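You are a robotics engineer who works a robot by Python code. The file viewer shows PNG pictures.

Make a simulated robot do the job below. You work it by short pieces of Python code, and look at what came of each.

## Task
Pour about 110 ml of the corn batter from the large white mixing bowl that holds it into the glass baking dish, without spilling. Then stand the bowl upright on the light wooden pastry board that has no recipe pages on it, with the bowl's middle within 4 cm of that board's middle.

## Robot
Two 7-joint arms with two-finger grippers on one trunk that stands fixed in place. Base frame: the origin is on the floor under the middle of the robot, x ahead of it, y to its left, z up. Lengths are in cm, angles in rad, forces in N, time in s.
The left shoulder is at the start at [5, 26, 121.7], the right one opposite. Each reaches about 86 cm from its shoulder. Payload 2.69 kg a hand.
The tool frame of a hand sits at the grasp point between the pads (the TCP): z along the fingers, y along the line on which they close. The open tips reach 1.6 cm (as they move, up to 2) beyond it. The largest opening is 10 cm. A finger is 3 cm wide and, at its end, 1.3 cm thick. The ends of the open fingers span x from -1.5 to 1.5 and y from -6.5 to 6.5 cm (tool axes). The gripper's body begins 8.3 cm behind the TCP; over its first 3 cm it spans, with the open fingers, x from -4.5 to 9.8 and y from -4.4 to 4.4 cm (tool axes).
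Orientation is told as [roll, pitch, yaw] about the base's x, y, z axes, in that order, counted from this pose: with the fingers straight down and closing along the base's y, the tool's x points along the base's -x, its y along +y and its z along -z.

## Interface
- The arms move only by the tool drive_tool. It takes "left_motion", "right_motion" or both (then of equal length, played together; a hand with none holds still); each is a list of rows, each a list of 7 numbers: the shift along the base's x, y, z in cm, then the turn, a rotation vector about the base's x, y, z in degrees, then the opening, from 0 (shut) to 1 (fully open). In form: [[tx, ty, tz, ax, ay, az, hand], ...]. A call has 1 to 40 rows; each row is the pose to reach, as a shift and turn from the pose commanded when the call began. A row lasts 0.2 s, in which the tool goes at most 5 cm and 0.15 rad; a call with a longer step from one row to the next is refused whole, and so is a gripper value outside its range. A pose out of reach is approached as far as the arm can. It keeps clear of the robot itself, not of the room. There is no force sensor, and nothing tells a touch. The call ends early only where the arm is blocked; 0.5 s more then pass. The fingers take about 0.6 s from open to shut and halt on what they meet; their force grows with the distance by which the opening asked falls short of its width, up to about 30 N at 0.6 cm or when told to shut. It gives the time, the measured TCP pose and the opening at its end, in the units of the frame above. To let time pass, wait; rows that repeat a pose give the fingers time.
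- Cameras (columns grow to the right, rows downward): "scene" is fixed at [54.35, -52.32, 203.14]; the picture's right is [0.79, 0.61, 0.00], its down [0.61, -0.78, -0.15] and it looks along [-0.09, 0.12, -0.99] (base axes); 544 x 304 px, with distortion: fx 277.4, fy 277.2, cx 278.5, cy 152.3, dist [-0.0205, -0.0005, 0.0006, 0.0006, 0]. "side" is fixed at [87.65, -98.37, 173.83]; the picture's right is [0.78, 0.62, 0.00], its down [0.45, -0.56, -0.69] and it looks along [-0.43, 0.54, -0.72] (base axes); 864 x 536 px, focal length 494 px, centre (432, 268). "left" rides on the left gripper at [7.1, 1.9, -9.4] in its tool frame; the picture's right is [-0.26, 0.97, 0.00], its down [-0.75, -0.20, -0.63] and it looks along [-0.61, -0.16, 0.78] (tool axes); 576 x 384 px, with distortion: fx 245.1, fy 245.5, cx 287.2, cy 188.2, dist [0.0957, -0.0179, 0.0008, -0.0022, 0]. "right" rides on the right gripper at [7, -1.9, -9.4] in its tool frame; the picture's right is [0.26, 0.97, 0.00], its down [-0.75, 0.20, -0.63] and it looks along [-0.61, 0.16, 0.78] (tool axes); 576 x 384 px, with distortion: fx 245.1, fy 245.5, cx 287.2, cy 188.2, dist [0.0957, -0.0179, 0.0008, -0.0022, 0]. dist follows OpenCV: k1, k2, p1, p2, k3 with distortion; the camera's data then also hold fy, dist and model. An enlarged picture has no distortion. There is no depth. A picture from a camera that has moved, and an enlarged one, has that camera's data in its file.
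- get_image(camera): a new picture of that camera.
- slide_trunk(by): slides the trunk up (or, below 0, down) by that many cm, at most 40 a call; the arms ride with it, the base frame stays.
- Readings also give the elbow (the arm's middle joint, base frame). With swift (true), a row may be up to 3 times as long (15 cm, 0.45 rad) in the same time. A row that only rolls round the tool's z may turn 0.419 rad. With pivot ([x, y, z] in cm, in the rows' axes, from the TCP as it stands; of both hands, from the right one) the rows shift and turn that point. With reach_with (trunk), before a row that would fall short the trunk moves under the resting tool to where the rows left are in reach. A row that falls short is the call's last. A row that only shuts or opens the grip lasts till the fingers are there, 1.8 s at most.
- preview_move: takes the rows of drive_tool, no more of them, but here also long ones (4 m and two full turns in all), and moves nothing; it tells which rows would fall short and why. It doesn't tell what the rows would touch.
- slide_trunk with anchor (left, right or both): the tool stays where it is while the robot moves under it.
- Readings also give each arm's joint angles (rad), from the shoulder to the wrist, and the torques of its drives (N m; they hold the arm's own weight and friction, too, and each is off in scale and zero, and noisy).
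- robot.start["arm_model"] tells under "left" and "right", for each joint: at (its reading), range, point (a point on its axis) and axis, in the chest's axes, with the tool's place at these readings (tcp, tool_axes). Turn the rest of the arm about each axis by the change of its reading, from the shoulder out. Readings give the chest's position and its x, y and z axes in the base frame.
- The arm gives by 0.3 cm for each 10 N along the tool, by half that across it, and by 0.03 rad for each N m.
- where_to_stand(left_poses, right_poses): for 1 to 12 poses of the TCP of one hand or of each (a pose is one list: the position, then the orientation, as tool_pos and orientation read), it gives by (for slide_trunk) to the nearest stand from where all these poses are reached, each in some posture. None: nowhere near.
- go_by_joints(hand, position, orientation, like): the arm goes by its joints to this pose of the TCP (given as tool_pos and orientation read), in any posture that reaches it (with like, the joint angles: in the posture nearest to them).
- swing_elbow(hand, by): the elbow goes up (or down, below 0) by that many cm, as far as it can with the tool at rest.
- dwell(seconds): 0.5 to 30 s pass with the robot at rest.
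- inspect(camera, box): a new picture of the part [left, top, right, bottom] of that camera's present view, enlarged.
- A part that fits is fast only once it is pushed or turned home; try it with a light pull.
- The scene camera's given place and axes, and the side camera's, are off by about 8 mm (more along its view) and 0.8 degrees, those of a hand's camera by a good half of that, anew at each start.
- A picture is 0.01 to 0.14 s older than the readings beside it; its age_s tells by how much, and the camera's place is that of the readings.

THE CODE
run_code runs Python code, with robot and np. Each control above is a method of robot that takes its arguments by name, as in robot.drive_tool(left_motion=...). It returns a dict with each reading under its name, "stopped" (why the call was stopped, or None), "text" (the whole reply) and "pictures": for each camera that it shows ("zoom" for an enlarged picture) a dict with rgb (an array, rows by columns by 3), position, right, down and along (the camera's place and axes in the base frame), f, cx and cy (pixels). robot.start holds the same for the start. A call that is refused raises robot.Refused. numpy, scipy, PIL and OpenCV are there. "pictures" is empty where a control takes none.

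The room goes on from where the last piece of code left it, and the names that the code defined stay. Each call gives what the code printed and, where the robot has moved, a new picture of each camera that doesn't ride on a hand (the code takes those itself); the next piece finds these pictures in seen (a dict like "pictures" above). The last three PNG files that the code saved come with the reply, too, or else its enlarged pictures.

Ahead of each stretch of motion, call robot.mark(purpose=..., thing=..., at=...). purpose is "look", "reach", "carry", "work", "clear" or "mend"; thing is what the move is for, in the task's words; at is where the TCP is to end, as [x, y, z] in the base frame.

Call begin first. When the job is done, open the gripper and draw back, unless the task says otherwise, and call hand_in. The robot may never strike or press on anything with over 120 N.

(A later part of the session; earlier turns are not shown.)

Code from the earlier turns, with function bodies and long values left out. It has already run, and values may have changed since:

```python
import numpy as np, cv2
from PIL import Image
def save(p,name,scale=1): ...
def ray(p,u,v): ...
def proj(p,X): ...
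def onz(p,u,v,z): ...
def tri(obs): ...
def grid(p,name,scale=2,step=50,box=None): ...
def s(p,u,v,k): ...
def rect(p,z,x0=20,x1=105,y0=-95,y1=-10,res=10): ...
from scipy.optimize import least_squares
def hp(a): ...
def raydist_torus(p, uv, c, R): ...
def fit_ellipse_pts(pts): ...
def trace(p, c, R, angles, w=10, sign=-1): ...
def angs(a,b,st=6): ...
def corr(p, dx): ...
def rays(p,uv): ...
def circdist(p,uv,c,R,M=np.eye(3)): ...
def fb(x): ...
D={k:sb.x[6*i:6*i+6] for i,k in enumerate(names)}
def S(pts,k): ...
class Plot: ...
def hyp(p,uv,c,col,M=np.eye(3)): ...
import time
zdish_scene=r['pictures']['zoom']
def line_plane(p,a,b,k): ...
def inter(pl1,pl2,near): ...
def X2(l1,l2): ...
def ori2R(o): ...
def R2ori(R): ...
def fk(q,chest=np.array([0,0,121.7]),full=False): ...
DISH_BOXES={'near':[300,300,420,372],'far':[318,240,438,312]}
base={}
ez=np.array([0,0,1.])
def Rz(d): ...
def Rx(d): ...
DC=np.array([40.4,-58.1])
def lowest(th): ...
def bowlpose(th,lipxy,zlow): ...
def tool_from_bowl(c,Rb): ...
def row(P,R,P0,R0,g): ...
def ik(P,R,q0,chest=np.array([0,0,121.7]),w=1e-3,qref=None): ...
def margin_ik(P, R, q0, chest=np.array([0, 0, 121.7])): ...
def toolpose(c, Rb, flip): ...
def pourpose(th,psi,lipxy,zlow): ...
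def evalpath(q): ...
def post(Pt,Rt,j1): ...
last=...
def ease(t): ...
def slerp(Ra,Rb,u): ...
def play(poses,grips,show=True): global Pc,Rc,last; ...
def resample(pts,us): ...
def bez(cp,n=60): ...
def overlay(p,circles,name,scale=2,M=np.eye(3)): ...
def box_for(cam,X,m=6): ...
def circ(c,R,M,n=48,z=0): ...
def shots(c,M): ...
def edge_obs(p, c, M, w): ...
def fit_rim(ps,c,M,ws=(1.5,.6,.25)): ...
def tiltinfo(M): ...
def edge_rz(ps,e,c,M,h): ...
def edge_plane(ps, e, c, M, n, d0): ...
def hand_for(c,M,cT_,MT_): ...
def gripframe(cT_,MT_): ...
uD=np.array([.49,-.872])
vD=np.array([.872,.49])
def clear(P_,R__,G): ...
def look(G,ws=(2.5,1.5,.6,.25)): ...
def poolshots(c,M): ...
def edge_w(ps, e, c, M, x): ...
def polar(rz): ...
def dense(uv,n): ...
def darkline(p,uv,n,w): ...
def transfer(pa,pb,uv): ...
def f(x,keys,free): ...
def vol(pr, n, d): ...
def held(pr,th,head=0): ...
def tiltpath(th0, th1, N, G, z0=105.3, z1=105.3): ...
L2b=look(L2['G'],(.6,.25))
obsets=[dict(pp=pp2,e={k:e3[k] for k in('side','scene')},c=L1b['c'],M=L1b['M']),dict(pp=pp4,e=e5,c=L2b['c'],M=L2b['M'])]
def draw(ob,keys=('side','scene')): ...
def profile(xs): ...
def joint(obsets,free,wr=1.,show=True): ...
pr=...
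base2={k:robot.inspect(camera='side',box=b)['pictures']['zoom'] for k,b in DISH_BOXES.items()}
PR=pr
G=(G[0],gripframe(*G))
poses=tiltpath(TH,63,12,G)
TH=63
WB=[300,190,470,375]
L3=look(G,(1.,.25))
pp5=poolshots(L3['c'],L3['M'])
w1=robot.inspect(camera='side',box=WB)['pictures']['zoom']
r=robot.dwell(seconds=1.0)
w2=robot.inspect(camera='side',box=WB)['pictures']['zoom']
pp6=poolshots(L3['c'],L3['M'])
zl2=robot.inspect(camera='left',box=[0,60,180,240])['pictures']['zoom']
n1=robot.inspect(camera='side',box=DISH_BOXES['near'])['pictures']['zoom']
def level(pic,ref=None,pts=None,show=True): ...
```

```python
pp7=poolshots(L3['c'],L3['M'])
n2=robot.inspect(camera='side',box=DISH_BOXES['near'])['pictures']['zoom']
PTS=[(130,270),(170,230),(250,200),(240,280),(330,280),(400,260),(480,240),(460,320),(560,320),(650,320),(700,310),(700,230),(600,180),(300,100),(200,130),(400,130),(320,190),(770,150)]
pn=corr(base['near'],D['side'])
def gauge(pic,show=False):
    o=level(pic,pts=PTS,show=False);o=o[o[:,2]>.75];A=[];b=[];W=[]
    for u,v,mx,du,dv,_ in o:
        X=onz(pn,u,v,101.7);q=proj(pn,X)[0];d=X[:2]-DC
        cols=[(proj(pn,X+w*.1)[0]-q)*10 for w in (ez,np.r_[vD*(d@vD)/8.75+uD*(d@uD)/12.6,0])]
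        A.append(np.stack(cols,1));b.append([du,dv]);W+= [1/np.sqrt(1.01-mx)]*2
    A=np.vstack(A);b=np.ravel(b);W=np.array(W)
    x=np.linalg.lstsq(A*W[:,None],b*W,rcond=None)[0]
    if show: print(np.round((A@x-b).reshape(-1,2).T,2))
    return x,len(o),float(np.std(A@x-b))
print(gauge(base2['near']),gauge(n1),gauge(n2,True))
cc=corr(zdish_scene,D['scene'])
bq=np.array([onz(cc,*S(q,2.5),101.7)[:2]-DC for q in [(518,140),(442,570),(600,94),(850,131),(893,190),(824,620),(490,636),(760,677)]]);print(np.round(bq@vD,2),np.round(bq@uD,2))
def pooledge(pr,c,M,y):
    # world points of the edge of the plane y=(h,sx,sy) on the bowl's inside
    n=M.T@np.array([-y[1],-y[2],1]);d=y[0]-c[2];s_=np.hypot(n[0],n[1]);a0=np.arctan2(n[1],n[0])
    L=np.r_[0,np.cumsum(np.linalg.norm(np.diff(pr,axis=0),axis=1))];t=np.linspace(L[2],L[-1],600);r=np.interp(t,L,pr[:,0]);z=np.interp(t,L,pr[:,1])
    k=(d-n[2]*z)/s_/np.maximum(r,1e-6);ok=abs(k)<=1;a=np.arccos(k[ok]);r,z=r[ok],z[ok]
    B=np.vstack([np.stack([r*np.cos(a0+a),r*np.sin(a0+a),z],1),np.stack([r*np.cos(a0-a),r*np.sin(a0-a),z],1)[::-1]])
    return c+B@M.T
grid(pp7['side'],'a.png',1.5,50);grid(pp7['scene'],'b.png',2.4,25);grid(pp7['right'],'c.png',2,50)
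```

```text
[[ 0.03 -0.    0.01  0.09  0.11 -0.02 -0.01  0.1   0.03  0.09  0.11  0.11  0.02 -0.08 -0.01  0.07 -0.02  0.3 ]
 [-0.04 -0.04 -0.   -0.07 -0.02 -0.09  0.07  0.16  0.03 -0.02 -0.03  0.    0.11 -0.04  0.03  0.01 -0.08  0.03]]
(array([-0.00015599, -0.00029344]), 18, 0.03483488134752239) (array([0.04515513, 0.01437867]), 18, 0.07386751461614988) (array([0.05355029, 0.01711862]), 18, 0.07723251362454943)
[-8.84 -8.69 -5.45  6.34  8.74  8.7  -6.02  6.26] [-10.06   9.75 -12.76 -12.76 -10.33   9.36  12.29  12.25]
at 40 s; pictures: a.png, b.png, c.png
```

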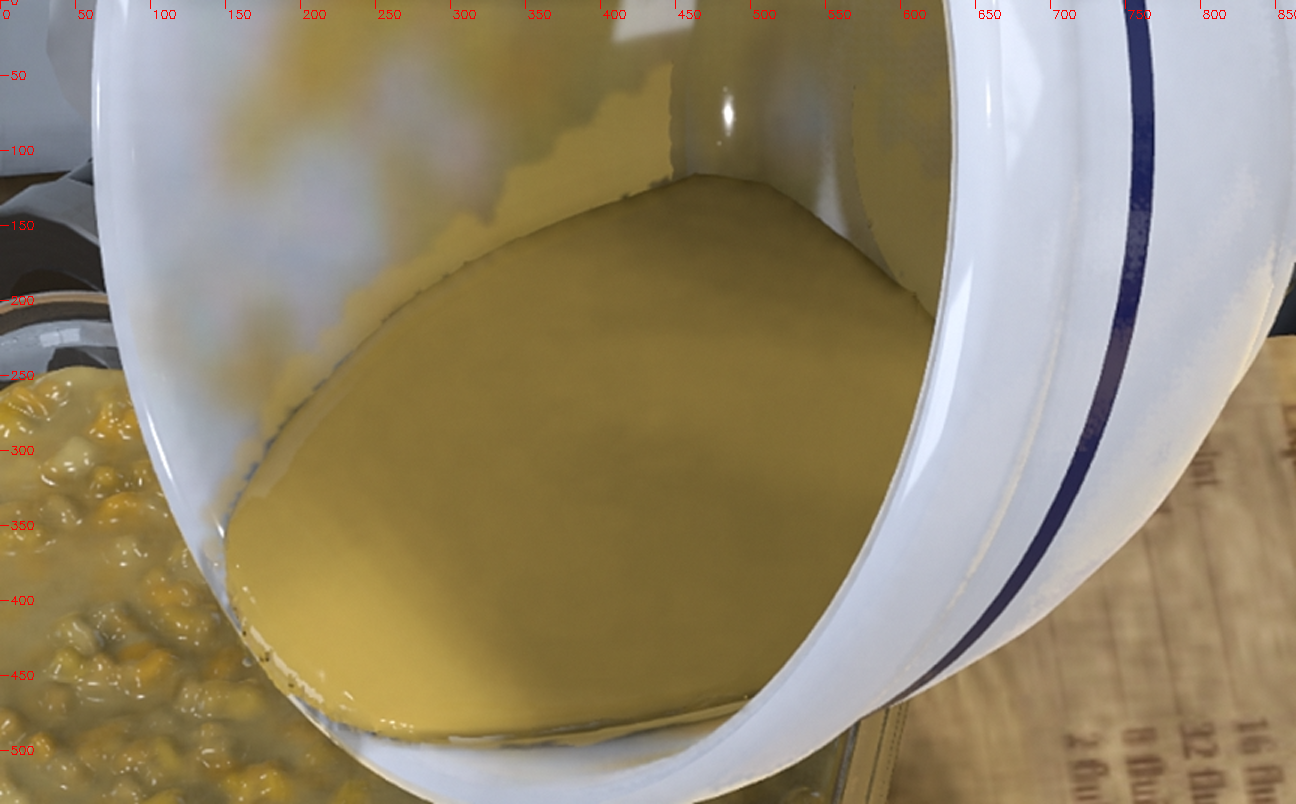

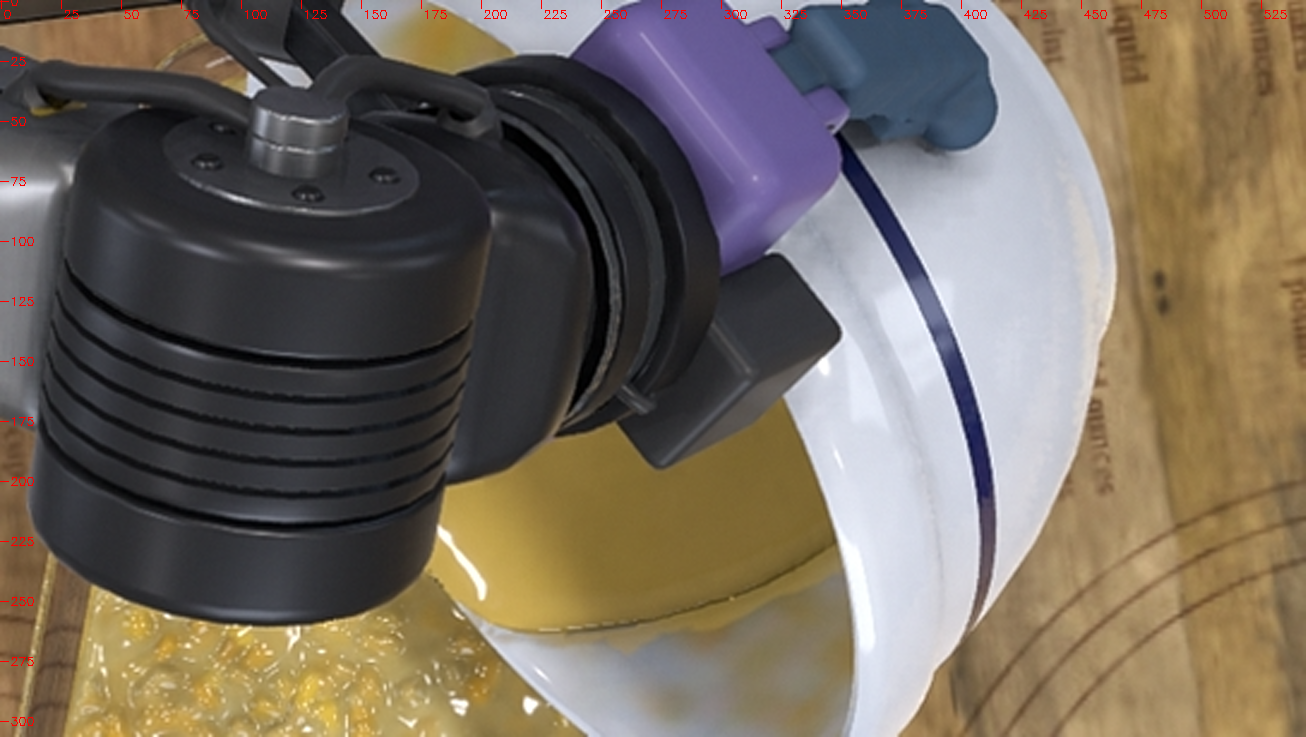

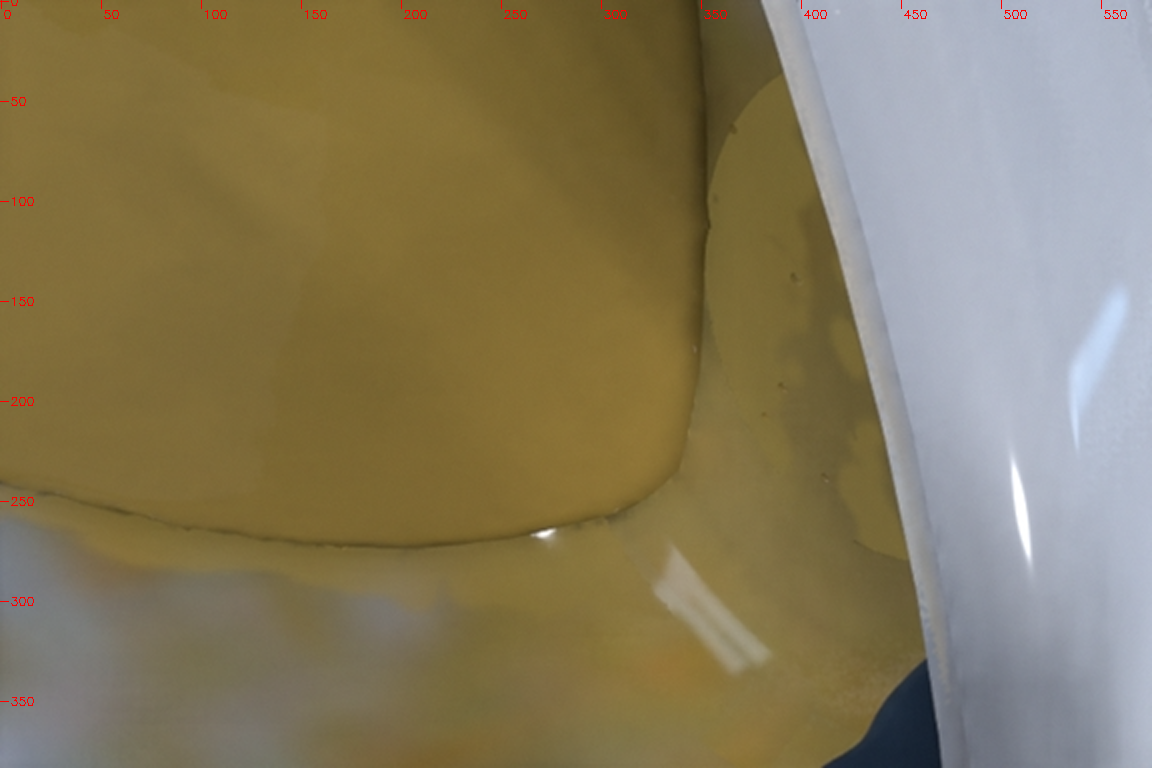

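```python
e6={'side':S([(740,705),(650,727),(560,741),(460,744),(390,738)],1.5),'side2':S([(232,515),(262,450),(300,405),(360,343),(430,282),(520,238),(620,199),(700,174),(765,183),(820,217),(880,270),(930,312)],1.5),
 'scene':S([(500,627),(560,631),(640,618),(720,597),(790,569),(830,546)],2.4)}
ee={'side':np.vstack([darkline(pp7['side'],e6['side'],14,4),darkline(pp7['side'],e6['side2'],45,4)]),'scene':darkline(pp7['scene'],e6['scene'],20,3)}
ob=dict(pp=pp7,e=ee,c=L3['c'],M=L3['M']);draw(ob)
def onbowl(pr,p,uv,c,M):
    # where rays meet the bowl's inside (the far crossing)
    o,d=rays(p,uv);o=M.T@(o-c);d=d@M;out=[]
    for dd in d:
        t0=-o@dd;t=np.arange(t0-20,t0+20,.005);B=o+t[:,None]*dd
        ins=(B[:,2]<.3)&(B[:,2]>pr[-1,1])&(np.hypot(B[:,0],B[:,1])<np.interp(B[:,2],pr[::-1,1],pr[::-1,0]))
        out.append(B[np.nonzero(ins)[0][-1]] if ins.any() else [np.nan]*3)
    return c+np.array(out)@M.T
def poolfit(pr,ob,plot=None,col=(255,0,0)):
    W=np.vstack([onbowl(pr,ob['pp'][k],uv,ob['c'],ob['M']) for k,uv in ob['e'].items()]);W=W[~np.isnan(W[:,0])]
    n=ob['M'][:,2];f_=np.r_[n[:2],0]/np.linalg.norm(n[:2]);lip=ob['c']+ob['M']@np.array([0,0,0])
    sd=(W-ob['c'])@f_;A=np.stack([np.ones(len(W)),sd],1)
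    so=least_squares(lambda x:A@x-(W[:,2]-ob['c'][2]),[-9,0],loss='soft_l1',f_scale=.05);x=so.x
    nn=ob['M'].T@(ez-x[1]*f_);k=np.linalg.norm(nn)
    if plot: plot.dots(sd,(W[:,2]-ob['c'][2]-x[0])*5,col,2)
    return round(vol(pr,nn/k,x[0]/k),1),round(float(np.degrees(x[1])),2)
pl=Plot(-11,7,-4,4)
for o_,col in zip(obsets+[ob],[(255,0,0),(0,160,0),(0,0,255)]): print(poolfit(PR,o_,pl,col))
pl.save('c.png');ob63=ob
```

```text
(np.float64(170.2), -1.31)
(np.float64(169.0), -2.13)
(np.float64(150.4), -2.38)
at 40 s; pictures: a.png, b.png, c.png
```

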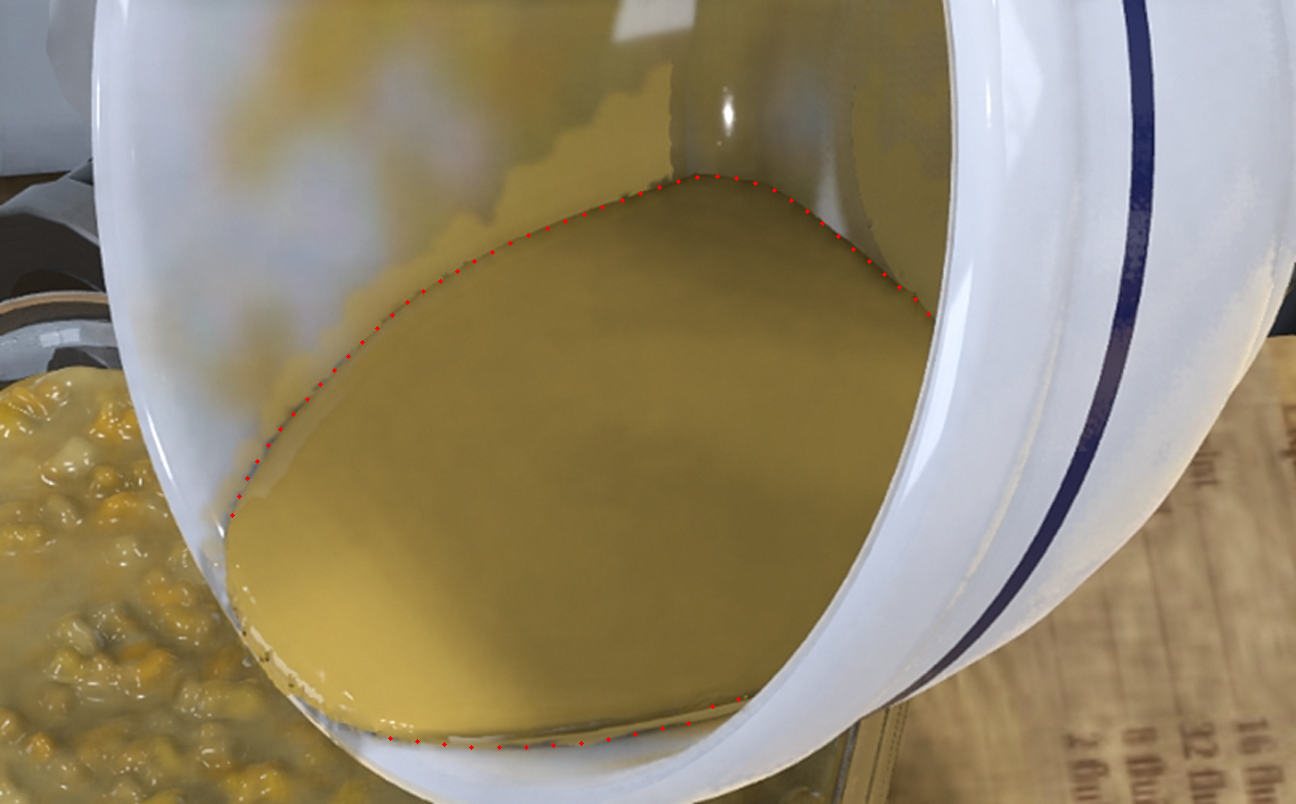

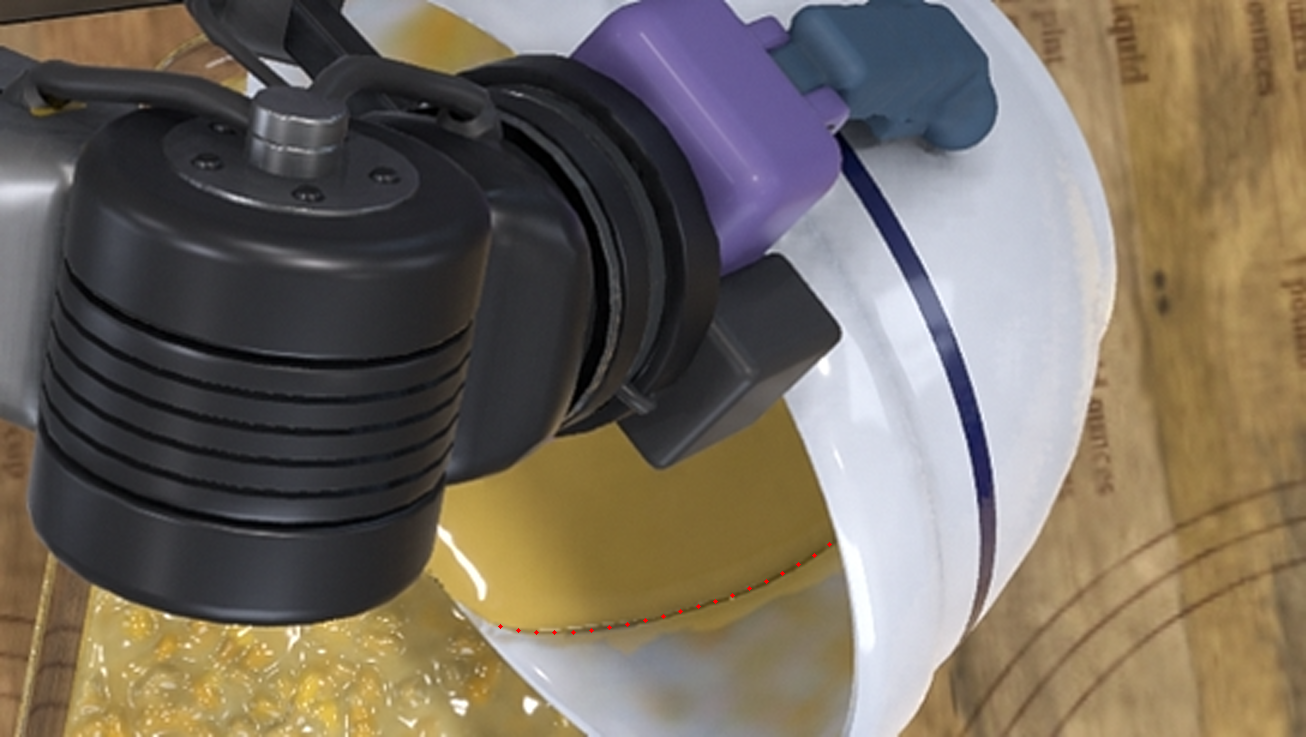

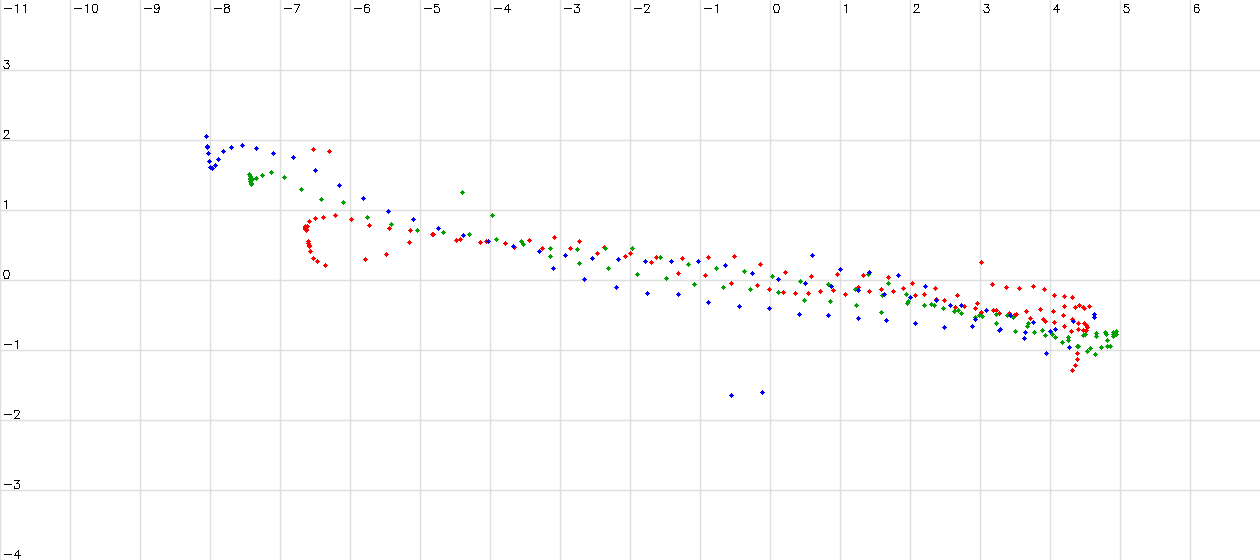

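```python
AREA=442.
def prep(im):
    a=np.log(cv2.GaussianBlur(im['rgb'].astype(np.float32),(0,0),1.2)+10);a=a[...,0]-a[...,2];return a-cv2.blur(cv2.blur(a,(35,35)),(35,35))
REF=prep(base['near']);EV={}
for u,v in PTS:
    X=onz(pn,u,v,101.7);d=X[:2]-DC;w=ez+.32*np.r_[vD*(d@vD)/8.75+uD*(d@uD)/12.6,0];EV[u,v]=(proj(pn,X+w*.1)[0]-proj(pn,X)[0])*10
def fast(pic):
    B=prep(pic);hs=[]
    for u,v in PTS:
        h=36;w=16;m=cv2.matchTemplate(B[v-h-w:v+h+w+1,u-h-w:u+h+w+1],REF[v-h:v+h+1,u-h:u+h+1],cv2.TM_CCOEFF_NORMED)
        _,mx,_,(i,j)=cv2.minMaxLoc(m)
        if mx>.75 and 0<i<2*w and 0<j<2*w:
            du=i-w+.5*(m[j,i-1]-m[j,i+1])/(m[j,i-1]-2*m[j,i]+m[j,i+1]);dv=j-w+.5*(m[j-1,i]-m[j+1,i])/(m[j-1,i]-2*m[j,i]+m[j+1,i])
            e=EV[u,v];hs.append((du*e[0]+dv*e[1])/(e@e))
    return (float(np.median(hs))*AREA,len(hs),float(np.std(hs))*AREA) if hs else (np.nan,0,0)
t0=time.time();print(fast(n2),time.time()-t0)
G=L3['G'];G=(G[0],gripframe(*G));TH=62.7
LIP=DC+[-.5,-.5]
hist=[];pics=[]
def read():
    p=robot.inspect(camera='side',box=DISH_BOXES['near'])['pictures']['zoom'];V,n,sd=fast(p)
    hist.append((last['time'],V,n,sd,TH));pics.append(p);return V,n
poses=tiltpath(TH,73,11,G,105.3,105.7)
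robot.mark(purpose='work',thing='pour the corn batter into the glass baking dish',at=[round(float(v),1) for v in poses[-1][0]])
r=play(poses,0.0,False);TH=73
V,n=read();wmid=robot.inspect(camera='side',box=WB)['pictures']['zoom']
why='loops';since=0
for it in range(40):
    if n<4: why='gauge lost';break
    last=robot.dwell(seconds=.5);V,n=read();since+=1
    if n<4: why='gauge lost';break
    k=max(len(hist)-3,len(hist)-1-since);rate=max(0,(hist[-1][1]-hist[k][1])/(hist[-1][0]-hist[k][0]))
    if V+rate*1.3+1>=110: why='target';break
    if since>=3 and rate<2.5 and 110-V>rate*5+2 and TH<86:
        r=play(tiltpath(TH,TH+2.5,4,G,105.7,105.7),0.0,False);TH+=2.5;V,n=read();since=0
THmax=TH
LIP=DC+[-1.2,-2.5]
r=play(tiltpath(TH,48,9,G,105.7,106.0),0.0);TH=48
read();last=robot.dwell(seconds=1.0);read()
print(why);print(np.round(np.array(hist),1))
save(wmid,'a.png',1.5);save(robot.inspect(camera='side',box=WB)['pictures']['zoom'],'b.png',1.5);save(pics[-1],'c.png',1.5)
```

```text
(23.63361395490188, 18, 1.8097556670062018) 0.05172467231750488
t 53.2 stopped None pos [ 43.68 -43.59 122.19] err [-0.11 -0.11  0.03] rot err [ 0.38  0.09 -0.11] gap 0.77 
 q [2.276, 1.299, -1.836, 1.597, -1.075, 1.778, -2.51] tau [16.41, -10.64, 11.7, -1.52, 0.47, -0.21, -0.06] chest [0.2, -0.11, 121.86]
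target
[[ 42.2  43.7  18.    2.3  73. ]
 [ 42.9  59.9  18.    1.8  73. ]
 [ 43.6  67.9  18.    2.1  73. ]
 [ 44.2  74.8  18.    2.5  73. ]
 [ 44.9  79.6  18.    2.2  73. ]
 [ 45.5  83.1  18.    2.5  73. ]
 [ 46.2  86.7  18.    2.6  73. ]
 [ 46.9  91.   18.    3.   73. ]
 [ 47.5  93.5  18.    2.9  73. ]
 [ 48.2  96.5  18.    2.9  73. ]
 [ 48.9  96.5  18.    3.   73. ]
 [ 50.1 103.6  18.    3.3  75.5]
 [ 50.8 108.3  18.    3.3  75.5]
 [ 53.2 112.5  18.    3.6  48. ]
 [ 54.3 112.6  18.    3.5  48. ]]
at 54 s; pictures: scene, side, a.png, b.png, c.png
```

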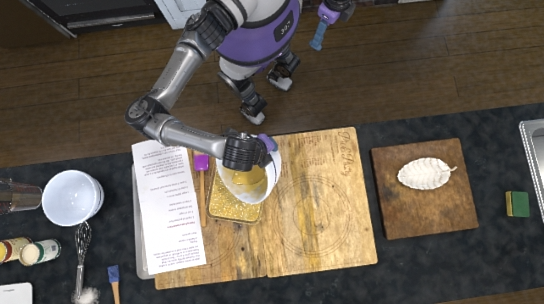

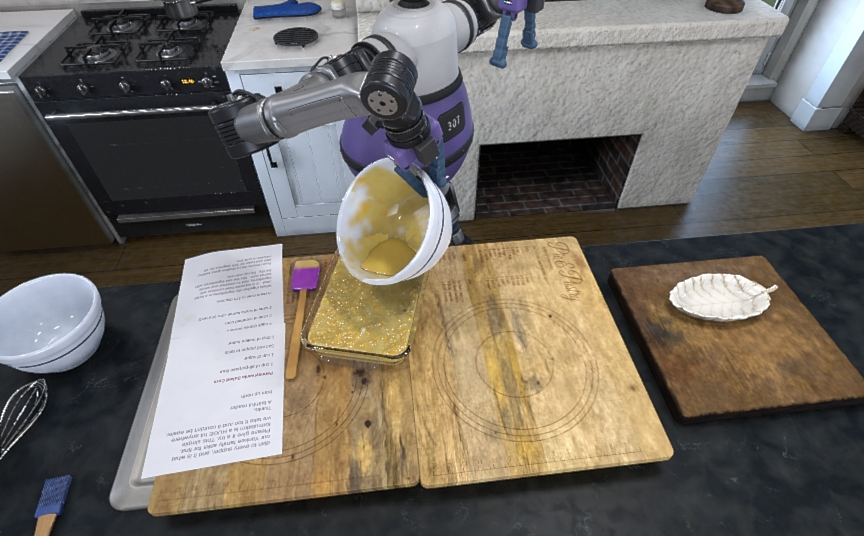

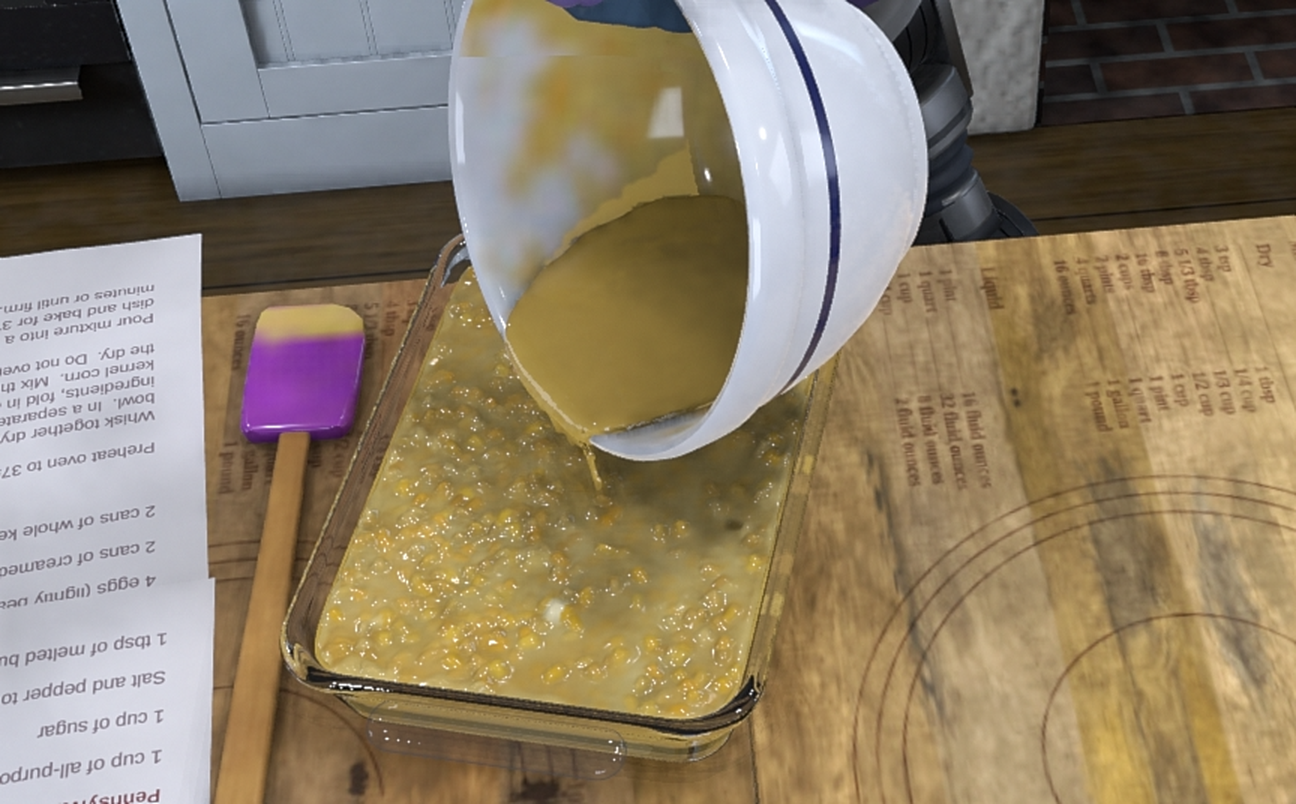

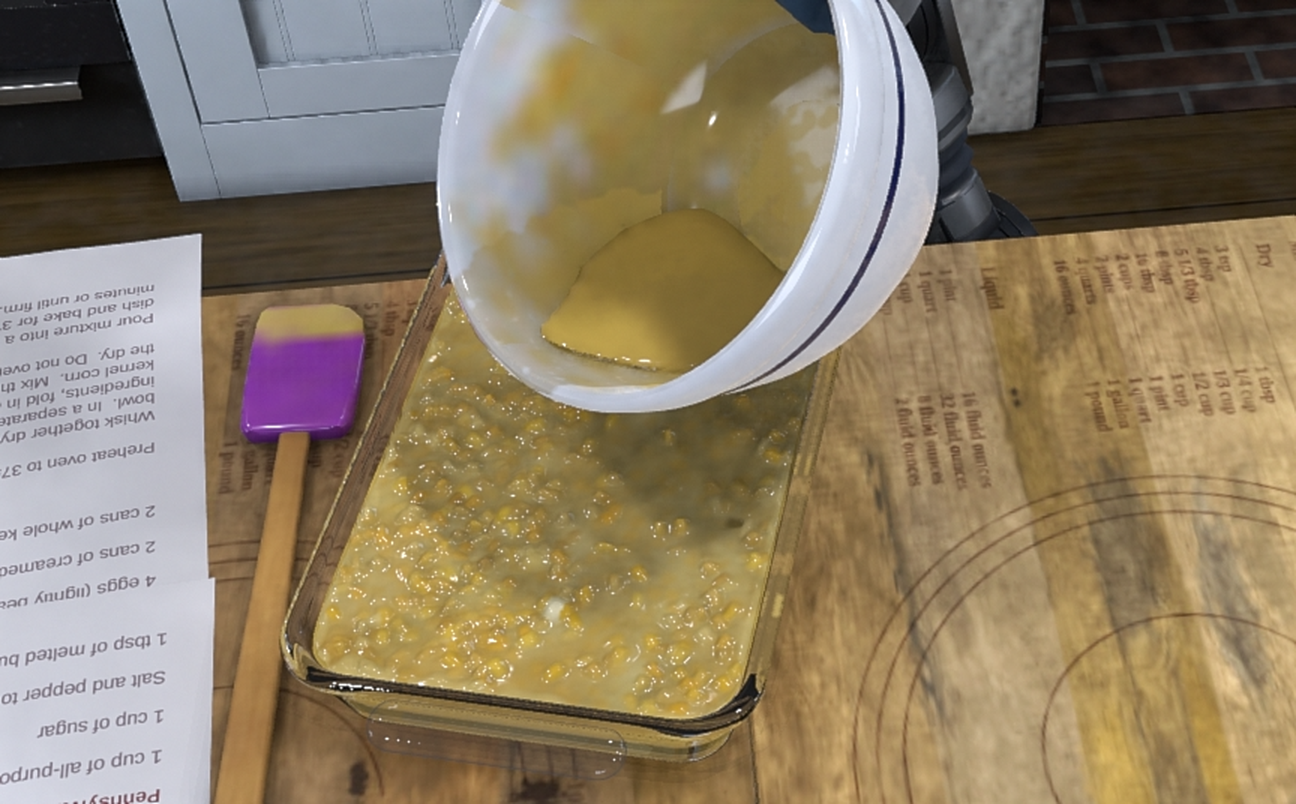

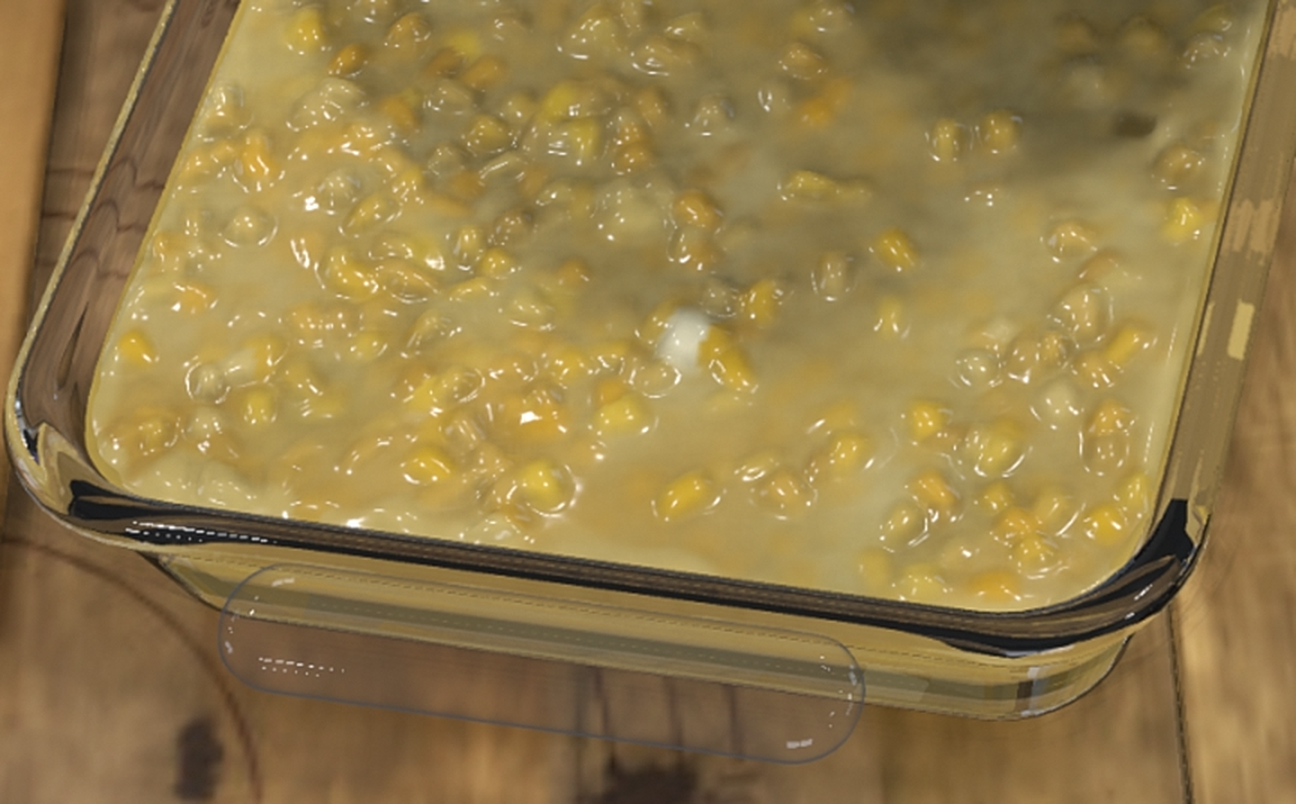

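```python
L4=look(G,(2.,1.,.5,.25));pp8=poolshots(L4['c'],L4['M'])
n3=robot.inspect(camera='side',box=DISH_BOXES['near'])['pictures']['zoom'];print(fast(n3),gauge(n3,True))
zl3=robot.inspect(camera='left',box=[0,60,180,240])['pictures']['zoom']
grid(pp8['side'],'a.png',1.5,50);grid(pp8['scene'],'b.png',2.4,25);save(zl3,'c.png',2)
```

```text
bowl [ 40.96 -53.7  118.63] (48.25, -104.7) (100, 0.012) in hand vs aligned [-9.21  0.04  0.53] [  0.39 -11.06  -0.19]
[[ 0.01  0.01  0.08  0.1   0.26  0.21  0.25  0.7   0.44  0.6   0.49  0.48  0.13 -0.33 -0.04 -0.19  0.18  0.66]
 [-0.24 -0.14  0.04 -0.24 -0.1  -0.07  0.1  -0.2   0.22 -0.09 -0.07  0.06  0.26 -0.08  0.1   0.21  0.03  0.42]]
(112.54180050824839, 18, 3.5395409303668535) (array([0.25536678, 0.08387376]), 18, 0.2578334097361052)
at 54 s; pictures: a.png, b.png, c.png
```

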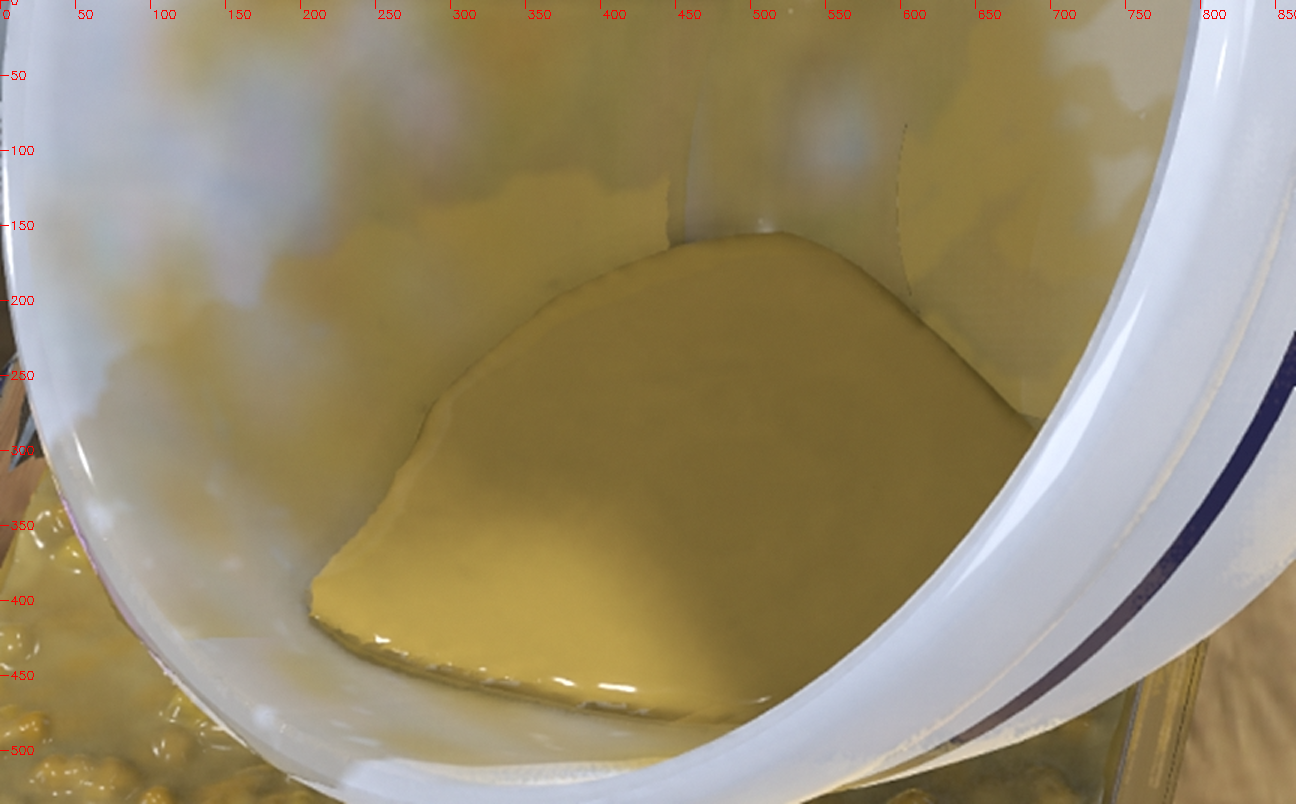

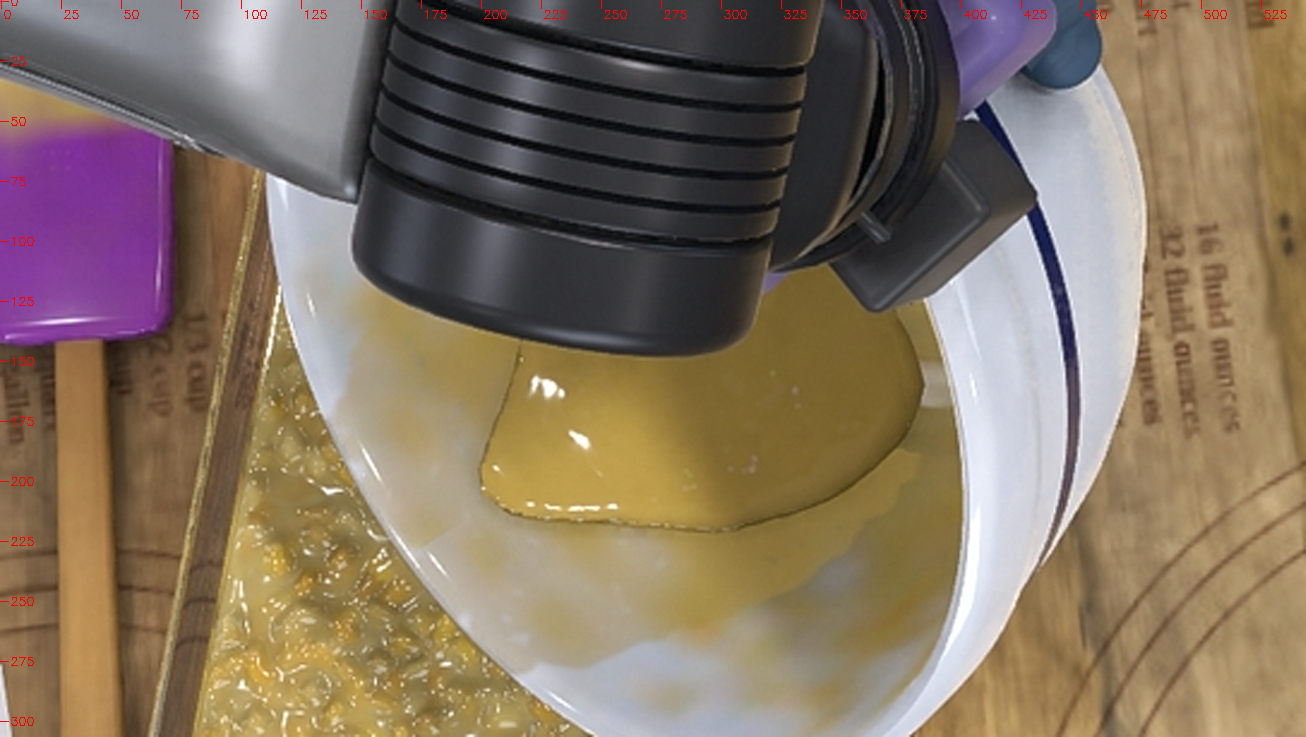

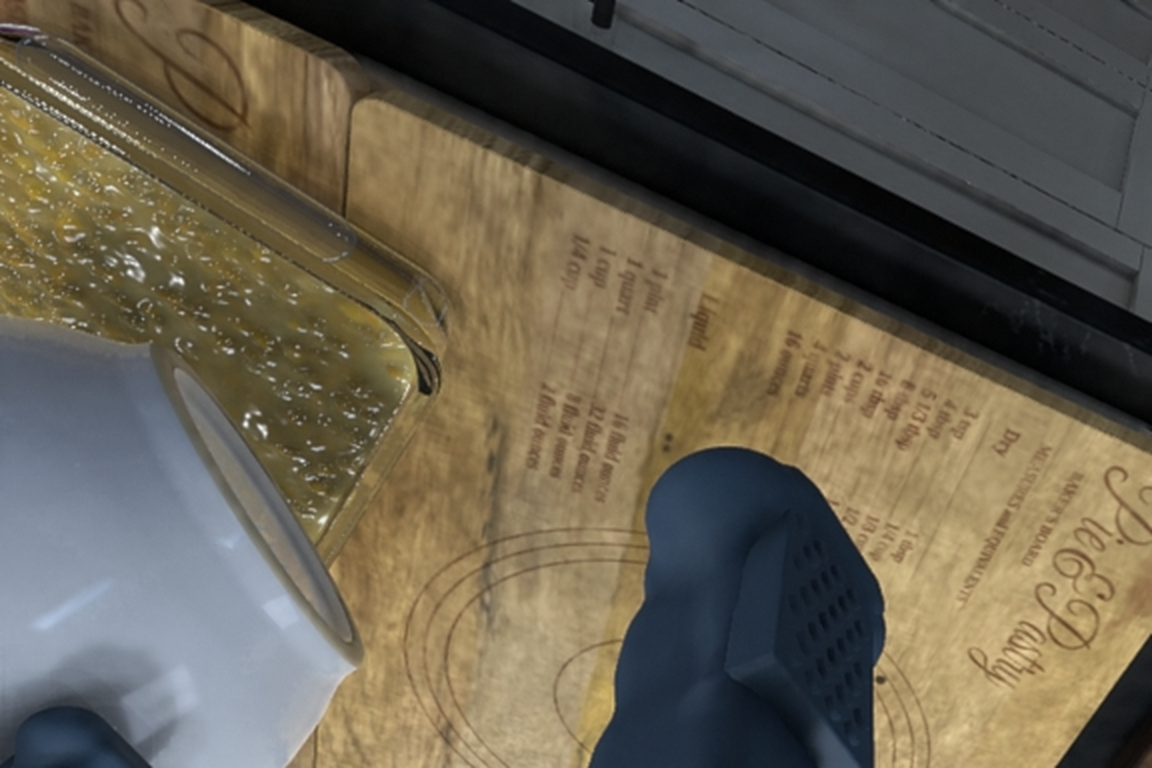

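```python
e7={'side':S([(432,402),(480,360),(550,303),(620,268),(690,243),(770,233),(830,250),(880,283),(925,322),(1010,405),(1035,432)],1.5),
 'scene':S([(735,530),(790,515),(850,484),(895,448),(915,420),(923,383),(915,350),(897,315)],2.4)}
ee={'side':darkline(pp8['side'],e7['side'],45,4),'scene':darkline(pp8['scene'],e7['scene'],20,3)}
ob48=dict(pp=pp8,e=ee,c=L4['c'],M=L4['M']);draw(ob48)
pl=Plot(-11,7,-4,6)
print(poolfit(PR,ob48,pl))
tg={'side':S([(312,600),(340,550),(385,490),(410,450),(360,652),(450,682),(560,703),(680,720)],1.5),'scene':S([(482,480),(495,420),(517,360),(520,516),(600,521),(680,528)],2.4)}
print(poolfit(PR,dict(pp=pp8,e={k:np.vstack([ee[k],tg[k]]) for k in ee},c=L4['c'],M=L4['M']),pl,(0,0,255)))
pl.save('c.png')
W=np.vstack([onbowl(PR,pp8[k],uv,L4['c'],L4['M']) for k,uv in ee.items()]);print(np.round(W[:,2],2))
for h in (np.nanmin(W[:,2]),np.nanmedian(W[:,2])): print(h,vol(PR,L4['M'].T@ez,h-L4['c'][2]))
```

```text
(np.float64(54.8), -0.13)
(np.float64(58.6), 1.49)
[108.66 108.62 108.6  108.58 108.56 108.54 108.53 108.53 108.53 108.53 108.53 108.52 108.5  108.49 108.47 108.46 108.45 108.44 108.45 108.46 108.43 108.45
 108.46 108.49 108.51 108.54 108.56 108.57 108.58 108.59 108.6  108.6  108.61 108.61 108.62 108.62 108.63 108.63 108.63 108.63 108.63 108.62 108.62 108.61
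 108.61 108.61 108.58 108.55 108.53 108.53 108.53 108.53 108.51 108.49 108.46 108.44 108.42 108.4  108.41 108.43 108.46 108.49 108.5  108.52 108.55]
108.39730008695184 45.48897946074252
108.53266415582866 54.63569390507346
at 54 s; pictures: a.png, b.png, c.png
```

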